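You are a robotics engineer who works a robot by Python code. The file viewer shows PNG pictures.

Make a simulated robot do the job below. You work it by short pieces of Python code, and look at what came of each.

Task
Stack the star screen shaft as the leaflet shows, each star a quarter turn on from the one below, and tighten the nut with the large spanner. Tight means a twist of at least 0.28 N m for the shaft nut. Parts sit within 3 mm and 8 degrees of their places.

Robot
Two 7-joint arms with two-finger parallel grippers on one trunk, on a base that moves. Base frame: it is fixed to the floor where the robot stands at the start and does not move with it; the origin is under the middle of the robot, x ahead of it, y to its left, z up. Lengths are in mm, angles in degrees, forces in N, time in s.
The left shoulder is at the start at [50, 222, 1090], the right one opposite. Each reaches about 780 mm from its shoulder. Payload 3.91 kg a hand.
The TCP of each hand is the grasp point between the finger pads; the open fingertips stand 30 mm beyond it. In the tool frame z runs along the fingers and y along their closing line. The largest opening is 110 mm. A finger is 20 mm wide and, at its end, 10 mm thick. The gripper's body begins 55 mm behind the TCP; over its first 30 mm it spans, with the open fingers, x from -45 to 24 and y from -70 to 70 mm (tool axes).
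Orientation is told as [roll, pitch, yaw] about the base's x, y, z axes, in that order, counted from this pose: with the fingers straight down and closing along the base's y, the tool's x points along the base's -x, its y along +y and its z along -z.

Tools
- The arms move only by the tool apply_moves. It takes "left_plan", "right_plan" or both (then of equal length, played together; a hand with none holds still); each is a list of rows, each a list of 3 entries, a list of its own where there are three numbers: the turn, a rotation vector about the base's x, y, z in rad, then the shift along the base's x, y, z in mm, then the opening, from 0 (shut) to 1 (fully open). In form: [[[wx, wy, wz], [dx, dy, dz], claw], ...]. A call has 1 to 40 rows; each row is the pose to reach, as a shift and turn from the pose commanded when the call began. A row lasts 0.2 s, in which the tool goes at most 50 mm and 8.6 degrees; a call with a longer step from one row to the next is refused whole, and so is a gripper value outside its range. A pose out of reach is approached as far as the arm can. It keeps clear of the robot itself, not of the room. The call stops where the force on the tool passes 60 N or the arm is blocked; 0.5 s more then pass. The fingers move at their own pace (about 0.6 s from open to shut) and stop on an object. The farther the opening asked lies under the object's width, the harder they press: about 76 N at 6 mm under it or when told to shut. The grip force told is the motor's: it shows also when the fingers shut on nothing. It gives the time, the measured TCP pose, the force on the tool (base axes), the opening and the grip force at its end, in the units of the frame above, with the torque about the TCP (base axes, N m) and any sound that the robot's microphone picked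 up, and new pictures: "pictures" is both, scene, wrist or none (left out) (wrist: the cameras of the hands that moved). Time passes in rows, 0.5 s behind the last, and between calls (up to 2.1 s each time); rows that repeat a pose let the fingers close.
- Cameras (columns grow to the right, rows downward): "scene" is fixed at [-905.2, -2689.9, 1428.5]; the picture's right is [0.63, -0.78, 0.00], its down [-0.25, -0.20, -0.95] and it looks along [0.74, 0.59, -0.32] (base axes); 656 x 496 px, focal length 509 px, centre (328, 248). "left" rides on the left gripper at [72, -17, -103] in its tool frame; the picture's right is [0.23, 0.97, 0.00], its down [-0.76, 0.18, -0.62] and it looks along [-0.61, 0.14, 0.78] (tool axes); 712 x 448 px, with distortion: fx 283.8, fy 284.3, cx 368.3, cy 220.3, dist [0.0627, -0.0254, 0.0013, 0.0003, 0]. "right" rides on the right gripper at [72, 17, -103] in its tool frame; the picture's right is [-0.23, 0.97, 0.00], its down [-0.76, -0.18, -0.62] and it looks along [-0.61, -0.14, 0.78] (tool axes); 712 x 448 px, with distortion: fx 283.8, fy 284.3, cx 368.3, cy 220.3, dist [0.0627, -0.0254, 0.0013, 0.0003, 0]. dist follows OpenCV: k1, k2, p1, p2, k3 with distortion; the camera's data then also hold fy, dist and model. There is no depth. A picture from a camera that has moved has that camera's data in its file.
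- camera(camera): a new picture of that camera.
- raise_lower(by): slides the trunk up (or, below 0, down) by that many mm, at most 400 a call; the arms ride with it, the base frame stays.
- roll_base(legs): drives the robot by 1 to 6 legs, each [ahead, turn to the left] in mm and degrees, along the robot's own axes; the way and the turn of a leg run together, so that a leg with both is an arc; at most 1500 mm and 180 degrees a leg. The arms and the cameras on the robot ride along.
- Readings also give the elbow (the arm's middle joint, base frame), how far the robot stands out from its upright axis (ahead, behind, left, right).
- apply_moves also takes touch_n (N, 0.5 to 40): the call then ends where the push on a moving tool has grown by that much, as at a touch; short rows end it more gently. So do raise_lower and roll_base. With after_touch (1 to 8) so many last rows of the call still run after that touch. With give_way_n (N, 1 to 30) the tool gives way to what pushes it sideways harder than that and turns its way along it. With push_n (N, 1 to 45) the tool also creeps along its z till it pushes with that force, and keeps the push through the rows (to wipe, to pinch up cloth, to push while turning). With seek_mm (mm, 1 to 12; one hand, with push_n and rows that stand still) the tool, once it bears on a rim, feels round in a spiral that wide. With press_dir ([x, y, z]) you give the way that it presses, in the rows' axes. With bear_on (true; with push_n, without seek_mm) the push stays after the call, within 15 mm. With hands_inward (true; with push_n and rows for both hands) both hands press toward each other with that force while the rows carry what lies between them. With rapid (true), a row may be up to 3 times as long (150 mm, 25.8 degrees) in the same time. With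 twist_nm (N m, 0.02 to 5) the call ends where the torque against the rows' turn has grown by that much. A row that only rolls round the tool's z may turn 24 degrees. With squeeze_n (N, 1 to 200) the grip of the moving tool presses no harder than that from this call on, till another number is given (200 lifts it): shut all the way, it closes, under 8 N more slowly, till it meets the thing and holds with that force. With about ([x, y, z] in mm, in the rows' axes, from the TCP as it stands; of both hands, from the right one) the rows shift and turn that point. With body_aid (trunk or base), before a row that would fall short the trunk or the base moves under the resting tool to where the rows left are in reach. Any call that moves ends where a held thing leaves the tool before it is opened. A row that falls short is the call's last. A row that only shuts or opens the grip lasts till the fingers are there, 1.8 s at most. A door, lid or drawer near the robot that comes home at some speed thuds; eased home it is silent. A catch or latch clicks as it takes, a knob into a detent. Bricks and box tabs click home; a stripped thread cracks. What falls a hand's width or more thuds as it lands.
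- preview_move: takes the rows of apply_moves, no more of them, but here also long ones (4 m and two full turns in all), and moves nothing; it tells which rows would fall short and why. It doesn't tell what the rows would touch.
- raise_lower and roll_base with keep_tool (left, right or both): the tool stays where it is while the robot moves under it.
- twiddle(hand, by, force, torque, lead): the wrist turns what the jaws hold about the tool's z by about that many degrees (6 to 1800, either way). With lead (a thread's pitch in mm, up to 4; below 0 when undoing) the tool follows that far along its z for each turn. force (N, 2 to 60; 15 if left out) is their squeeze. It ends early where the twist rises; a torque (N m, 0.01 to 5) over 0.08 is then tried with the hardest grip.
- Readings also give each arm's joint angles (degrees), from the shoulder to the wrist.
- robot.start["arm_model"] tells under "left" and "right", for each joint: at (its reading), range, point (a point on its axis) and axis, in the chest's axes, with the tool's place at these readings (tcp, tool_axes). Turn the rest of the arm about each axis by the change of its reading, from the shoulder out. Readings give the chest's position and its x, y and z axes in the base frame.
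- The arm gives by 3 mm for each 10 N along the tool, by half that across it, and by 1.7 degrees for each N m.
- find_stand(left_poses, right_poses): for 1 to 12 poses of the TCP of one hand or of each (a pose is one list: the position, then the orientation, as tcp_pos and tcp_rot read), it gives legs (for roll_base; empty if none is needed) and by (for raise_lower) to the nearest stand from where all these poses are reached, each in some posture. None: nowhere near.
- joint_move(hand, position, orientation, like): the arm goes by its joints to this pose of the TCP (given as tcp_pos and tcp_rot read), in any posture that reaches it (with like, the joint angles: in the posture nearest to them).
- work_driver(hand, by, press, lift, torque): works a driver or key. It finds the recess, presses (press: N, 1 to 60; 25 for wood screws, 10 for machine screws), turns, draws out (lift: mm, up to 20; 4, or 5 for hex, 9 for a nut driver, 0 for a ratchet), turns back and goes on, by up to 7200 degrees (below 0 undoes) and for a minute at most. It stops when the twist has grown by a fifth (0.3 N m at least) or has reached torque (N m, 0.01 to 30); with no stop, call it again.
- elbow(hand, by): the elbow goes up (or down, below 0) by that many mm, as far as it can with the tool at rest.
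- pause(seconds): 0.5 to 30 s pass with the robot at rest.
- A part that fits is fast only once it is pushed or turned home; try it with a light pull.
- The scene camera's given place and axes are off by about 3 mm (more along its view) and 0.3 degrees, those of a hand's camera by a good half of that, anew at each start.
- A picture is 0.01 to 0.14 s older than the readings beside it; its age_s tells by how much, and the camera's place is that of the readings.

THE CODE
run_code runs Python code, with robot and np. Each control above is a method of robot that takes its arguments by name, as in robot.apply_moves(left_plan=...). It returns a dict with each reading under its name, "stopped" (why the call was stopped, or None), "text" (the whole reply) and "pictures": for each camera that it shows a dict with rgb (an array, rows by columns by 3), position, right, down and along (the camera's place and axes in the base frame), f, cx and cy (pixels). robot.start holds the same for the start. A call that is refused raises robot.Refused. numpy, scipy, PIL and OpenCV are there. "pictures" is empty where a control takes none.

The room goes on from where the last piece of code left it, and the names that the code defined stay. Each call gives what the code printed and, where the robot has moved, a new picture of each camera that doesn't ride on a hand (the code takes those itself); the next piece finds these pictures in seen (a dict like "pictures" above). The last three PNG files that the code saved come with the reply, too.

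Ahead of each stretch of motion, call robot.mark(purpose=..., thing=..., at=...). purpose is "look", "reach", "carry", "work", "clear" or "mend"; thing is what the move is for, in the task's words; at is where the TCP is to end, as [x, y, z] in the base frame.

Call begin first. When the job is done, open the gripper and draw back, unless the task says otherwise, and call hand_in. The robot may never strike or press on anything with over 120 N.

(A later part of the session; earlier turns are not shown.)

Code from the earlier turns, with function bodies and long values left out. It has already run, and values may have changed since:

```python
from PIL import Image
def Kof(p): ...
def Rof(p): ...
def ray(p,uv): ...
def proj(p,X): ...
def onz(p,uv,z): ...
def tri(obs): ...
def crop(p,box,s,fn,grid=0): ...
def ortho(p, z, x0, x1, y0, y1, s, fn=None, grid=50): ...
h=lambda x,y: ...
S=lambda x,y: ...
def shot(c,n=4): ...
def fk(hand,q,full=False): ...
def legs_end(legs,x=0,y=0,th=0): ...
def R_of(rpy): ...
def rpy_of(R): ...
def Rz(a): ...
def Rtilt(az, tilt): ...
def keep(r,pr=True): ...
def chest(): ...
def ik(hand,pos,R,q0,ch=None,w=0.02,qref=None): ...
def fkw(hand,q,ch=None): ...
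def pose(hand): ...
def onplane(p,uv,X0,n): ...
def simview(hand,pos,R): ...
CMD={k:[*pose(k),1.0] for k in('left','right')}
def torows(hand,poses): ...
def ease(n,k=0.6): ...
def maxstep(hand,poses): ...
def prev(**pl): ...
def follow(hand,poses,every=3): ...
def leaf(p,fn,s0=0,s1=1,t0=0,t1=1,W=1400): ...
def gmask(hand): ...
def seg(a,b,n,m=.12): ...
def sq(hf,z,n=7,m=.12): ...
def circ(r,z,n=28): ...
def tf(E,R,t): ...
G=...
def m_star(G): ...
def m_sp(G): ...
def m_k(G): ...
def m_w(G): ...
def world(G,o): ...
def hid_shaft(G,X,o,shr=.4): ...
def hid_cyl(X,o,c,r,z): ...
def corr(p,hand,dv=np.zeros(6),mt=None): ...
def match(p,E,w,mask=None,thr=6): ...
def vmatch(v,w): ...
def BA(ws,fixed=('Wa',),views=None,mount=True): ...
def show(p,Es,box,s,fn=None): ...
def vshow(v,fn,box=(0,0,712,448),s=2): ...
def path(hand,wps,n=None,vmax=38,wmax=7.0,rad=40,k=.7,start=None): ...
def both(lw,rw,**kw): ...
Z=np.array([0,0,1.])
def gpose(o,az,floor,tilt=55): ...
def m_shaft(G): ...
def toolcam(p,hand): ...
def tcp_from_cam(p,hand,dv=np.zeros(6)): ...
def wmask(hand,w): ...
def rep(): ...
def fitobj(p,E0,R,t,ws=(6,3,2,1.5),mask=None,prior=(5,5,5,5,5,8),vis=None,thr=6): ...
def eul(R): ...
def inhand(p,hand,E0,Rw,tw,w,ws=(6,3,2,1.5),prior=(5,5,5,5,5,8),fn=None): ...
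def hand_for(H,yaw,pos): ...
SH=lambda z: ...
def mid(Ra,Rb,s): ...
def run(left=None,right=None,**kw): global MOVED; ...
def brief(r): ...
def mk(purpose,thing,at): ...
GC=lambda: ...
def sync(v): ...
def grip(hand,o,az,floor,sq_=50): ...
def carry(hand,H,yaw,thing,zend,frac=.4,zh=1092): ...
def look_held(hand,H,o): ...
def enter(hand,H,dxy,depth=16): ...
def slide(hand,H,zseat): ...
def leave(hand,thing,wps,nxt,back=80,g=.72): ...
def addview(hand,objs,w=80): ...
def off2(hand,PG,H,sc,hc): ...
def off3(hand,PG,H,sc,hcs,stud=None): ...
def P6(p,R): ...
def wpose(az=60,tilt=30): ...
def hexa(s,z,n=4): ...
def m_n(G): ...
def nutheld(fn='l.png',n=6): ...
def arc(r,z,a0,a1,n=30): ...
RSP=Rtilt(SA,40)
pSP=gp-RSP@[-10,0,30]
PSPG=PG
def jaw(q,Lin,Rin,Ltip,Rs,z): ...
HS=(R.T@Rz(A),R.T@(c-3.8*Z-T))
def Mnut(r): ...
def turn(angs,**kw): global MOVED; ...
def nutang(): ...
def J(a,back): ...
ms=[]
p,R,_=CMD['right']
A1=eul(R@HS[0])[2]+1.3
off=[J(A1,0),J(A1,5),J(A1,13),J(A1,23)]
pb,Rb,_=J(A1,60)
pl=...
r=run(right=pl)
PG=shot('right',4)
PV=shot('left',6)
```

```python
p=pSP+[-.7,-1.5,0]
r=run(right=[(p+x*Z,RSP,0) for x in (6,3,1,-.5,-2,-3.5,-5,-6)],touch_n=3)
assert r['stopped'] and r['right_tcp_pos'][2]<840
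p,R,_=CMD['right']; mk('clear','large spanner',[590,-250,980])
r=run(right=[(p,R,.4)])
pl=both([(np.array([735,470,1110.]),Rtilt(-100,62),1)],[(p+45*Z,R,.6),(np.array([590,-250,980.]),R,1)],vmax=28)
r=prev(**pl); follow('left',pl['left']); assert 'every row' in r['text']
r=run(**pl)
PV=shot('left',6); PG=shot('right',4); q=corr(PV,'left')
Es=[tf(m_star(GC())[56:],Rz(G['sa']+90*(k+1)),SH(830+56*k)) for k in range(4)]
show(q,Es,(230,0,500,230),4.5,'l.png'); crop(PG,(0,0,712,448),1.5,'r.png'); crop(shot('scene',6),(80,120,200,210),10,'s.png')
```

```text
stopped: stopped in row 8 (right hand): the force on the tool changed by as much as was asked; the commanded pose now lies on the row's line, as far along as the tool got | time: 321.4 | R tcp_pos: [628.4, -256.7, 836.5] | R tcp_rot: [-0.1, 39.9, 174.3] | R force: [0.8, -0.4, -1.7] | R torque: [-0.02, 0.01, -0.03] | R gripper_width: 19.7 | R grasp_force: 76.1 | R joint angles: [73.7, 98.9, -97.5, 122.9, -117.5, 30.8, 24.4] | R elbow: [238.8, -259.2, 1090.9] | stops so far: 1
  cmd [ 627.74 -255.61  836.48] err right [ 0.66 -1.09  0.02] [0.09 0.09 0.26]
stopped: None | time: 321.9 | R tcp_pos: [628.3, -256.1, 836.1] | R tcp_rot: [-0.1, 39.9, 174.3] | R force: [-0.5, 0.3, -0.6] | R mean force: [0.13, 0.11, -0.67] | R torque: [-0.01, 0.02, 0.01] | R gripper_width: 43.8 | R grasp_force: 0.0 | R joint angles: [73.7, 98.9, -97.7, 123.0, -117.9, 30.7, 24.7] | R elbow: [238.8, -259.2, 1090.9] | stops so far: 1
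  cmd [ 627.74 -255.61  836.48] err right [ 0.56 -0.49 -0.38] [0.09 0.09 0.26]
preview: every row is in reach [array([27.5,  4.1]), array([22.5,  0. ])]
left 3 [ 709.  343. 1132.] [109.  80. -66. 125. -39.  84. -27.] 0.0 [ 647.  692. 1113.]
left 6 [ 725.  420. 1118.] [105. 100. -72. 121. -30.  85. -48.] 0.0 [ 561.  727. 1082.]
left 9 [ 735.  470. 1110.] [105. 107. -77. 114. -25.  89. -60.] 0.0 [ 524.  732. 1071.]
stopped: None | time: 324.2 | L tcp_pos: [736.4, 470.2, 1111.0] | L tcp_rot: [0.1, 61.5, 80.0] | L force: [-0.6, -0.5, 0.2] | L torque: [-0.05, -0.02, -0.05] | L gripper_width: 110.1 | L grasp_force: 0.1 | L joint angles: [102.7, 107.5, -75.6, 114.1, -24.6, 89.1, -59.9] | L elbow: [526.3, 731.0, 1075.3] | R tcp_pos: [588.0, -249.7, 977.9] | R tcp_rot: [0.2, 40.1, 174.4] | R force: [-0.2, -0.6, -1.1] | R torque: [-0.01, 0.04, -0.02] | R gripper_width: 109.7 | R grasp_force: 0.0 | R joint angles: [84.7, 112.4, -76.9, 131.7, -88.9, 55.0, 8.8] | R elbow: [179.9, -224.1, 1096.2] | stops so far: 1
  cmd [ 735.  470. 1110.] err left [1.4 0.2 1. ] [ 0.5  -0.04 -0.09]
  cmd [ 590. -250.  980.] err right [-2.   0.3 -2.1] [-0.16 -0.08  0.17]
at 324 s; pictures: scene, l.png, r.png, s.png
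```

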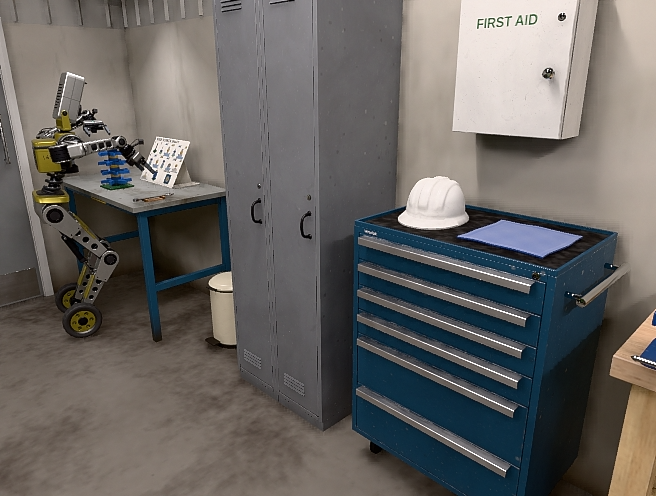

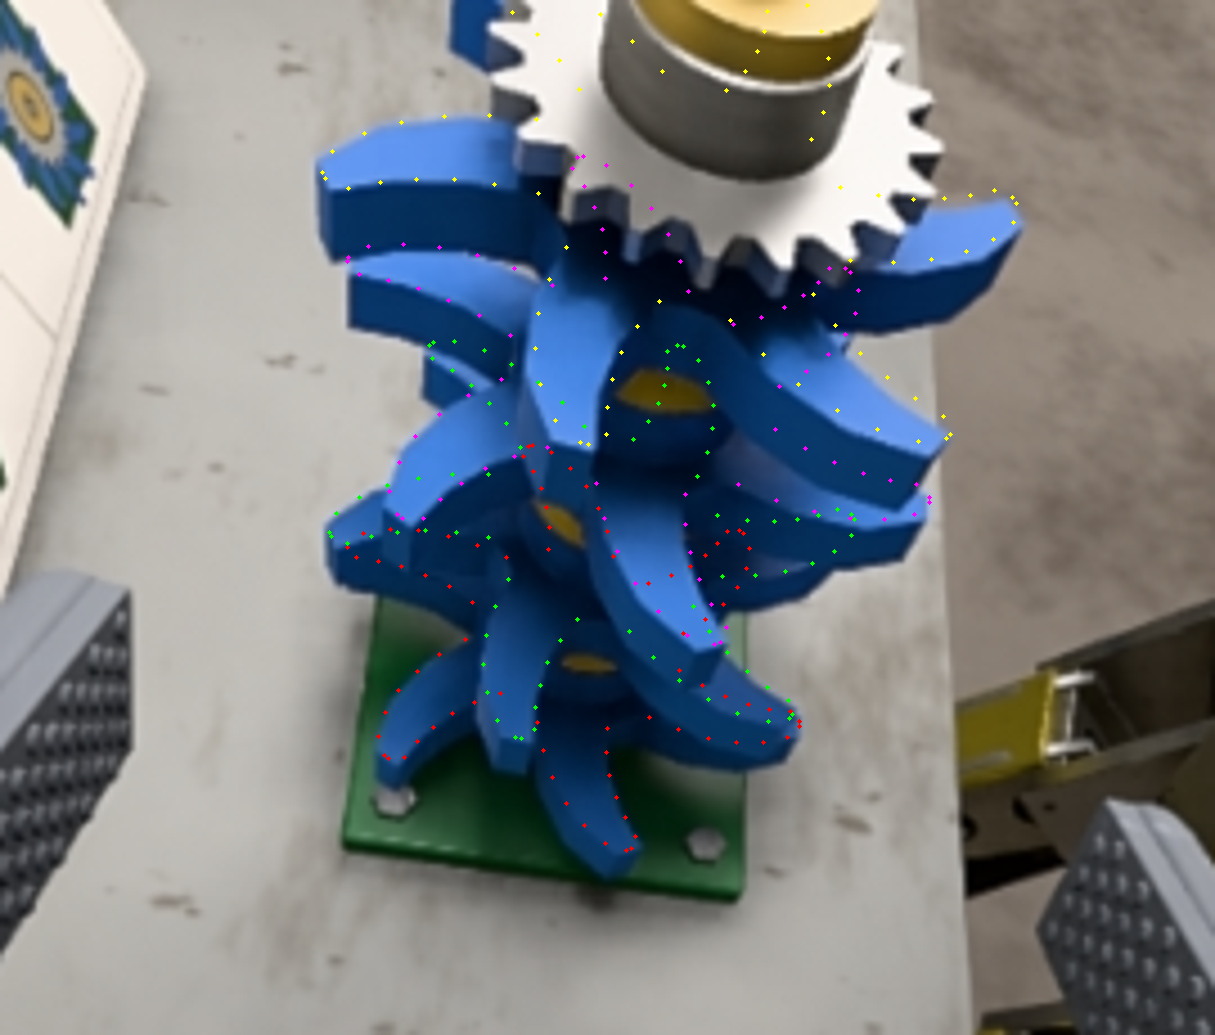

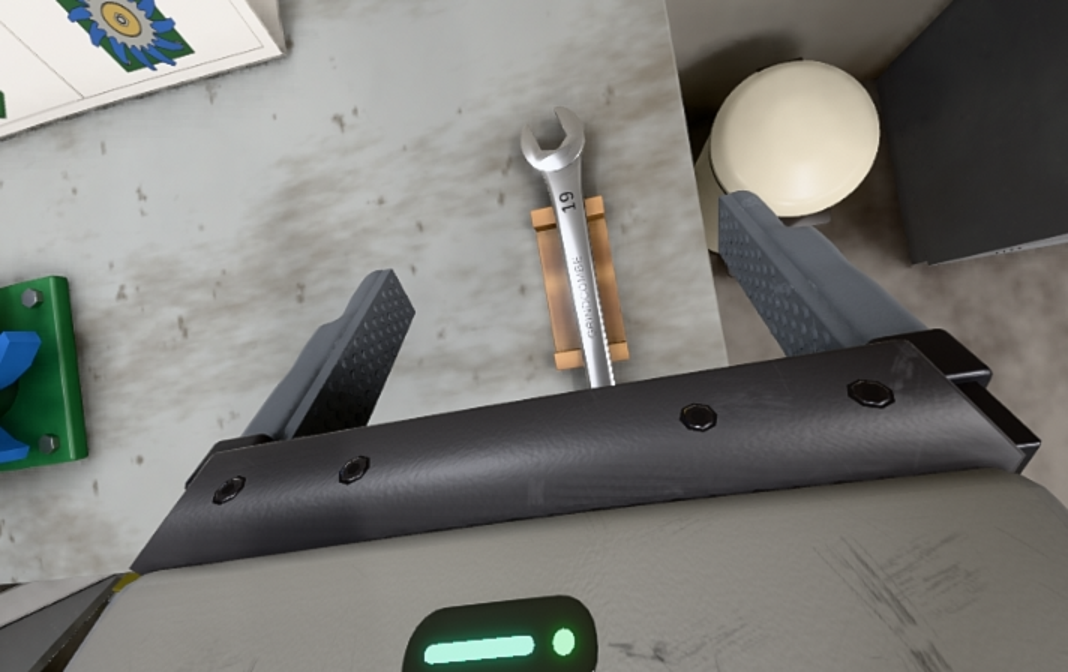

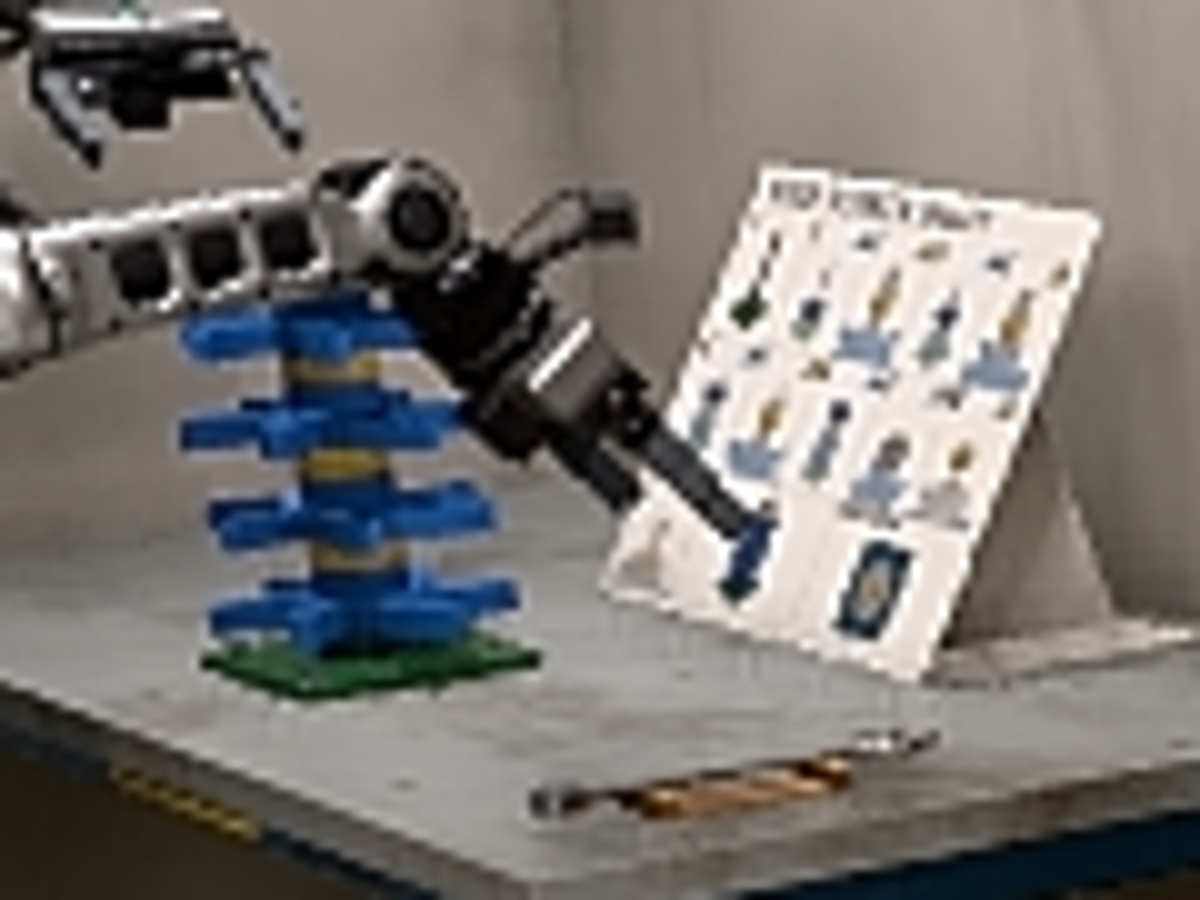

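Request:
hand_in()

```text
Handed in.
```

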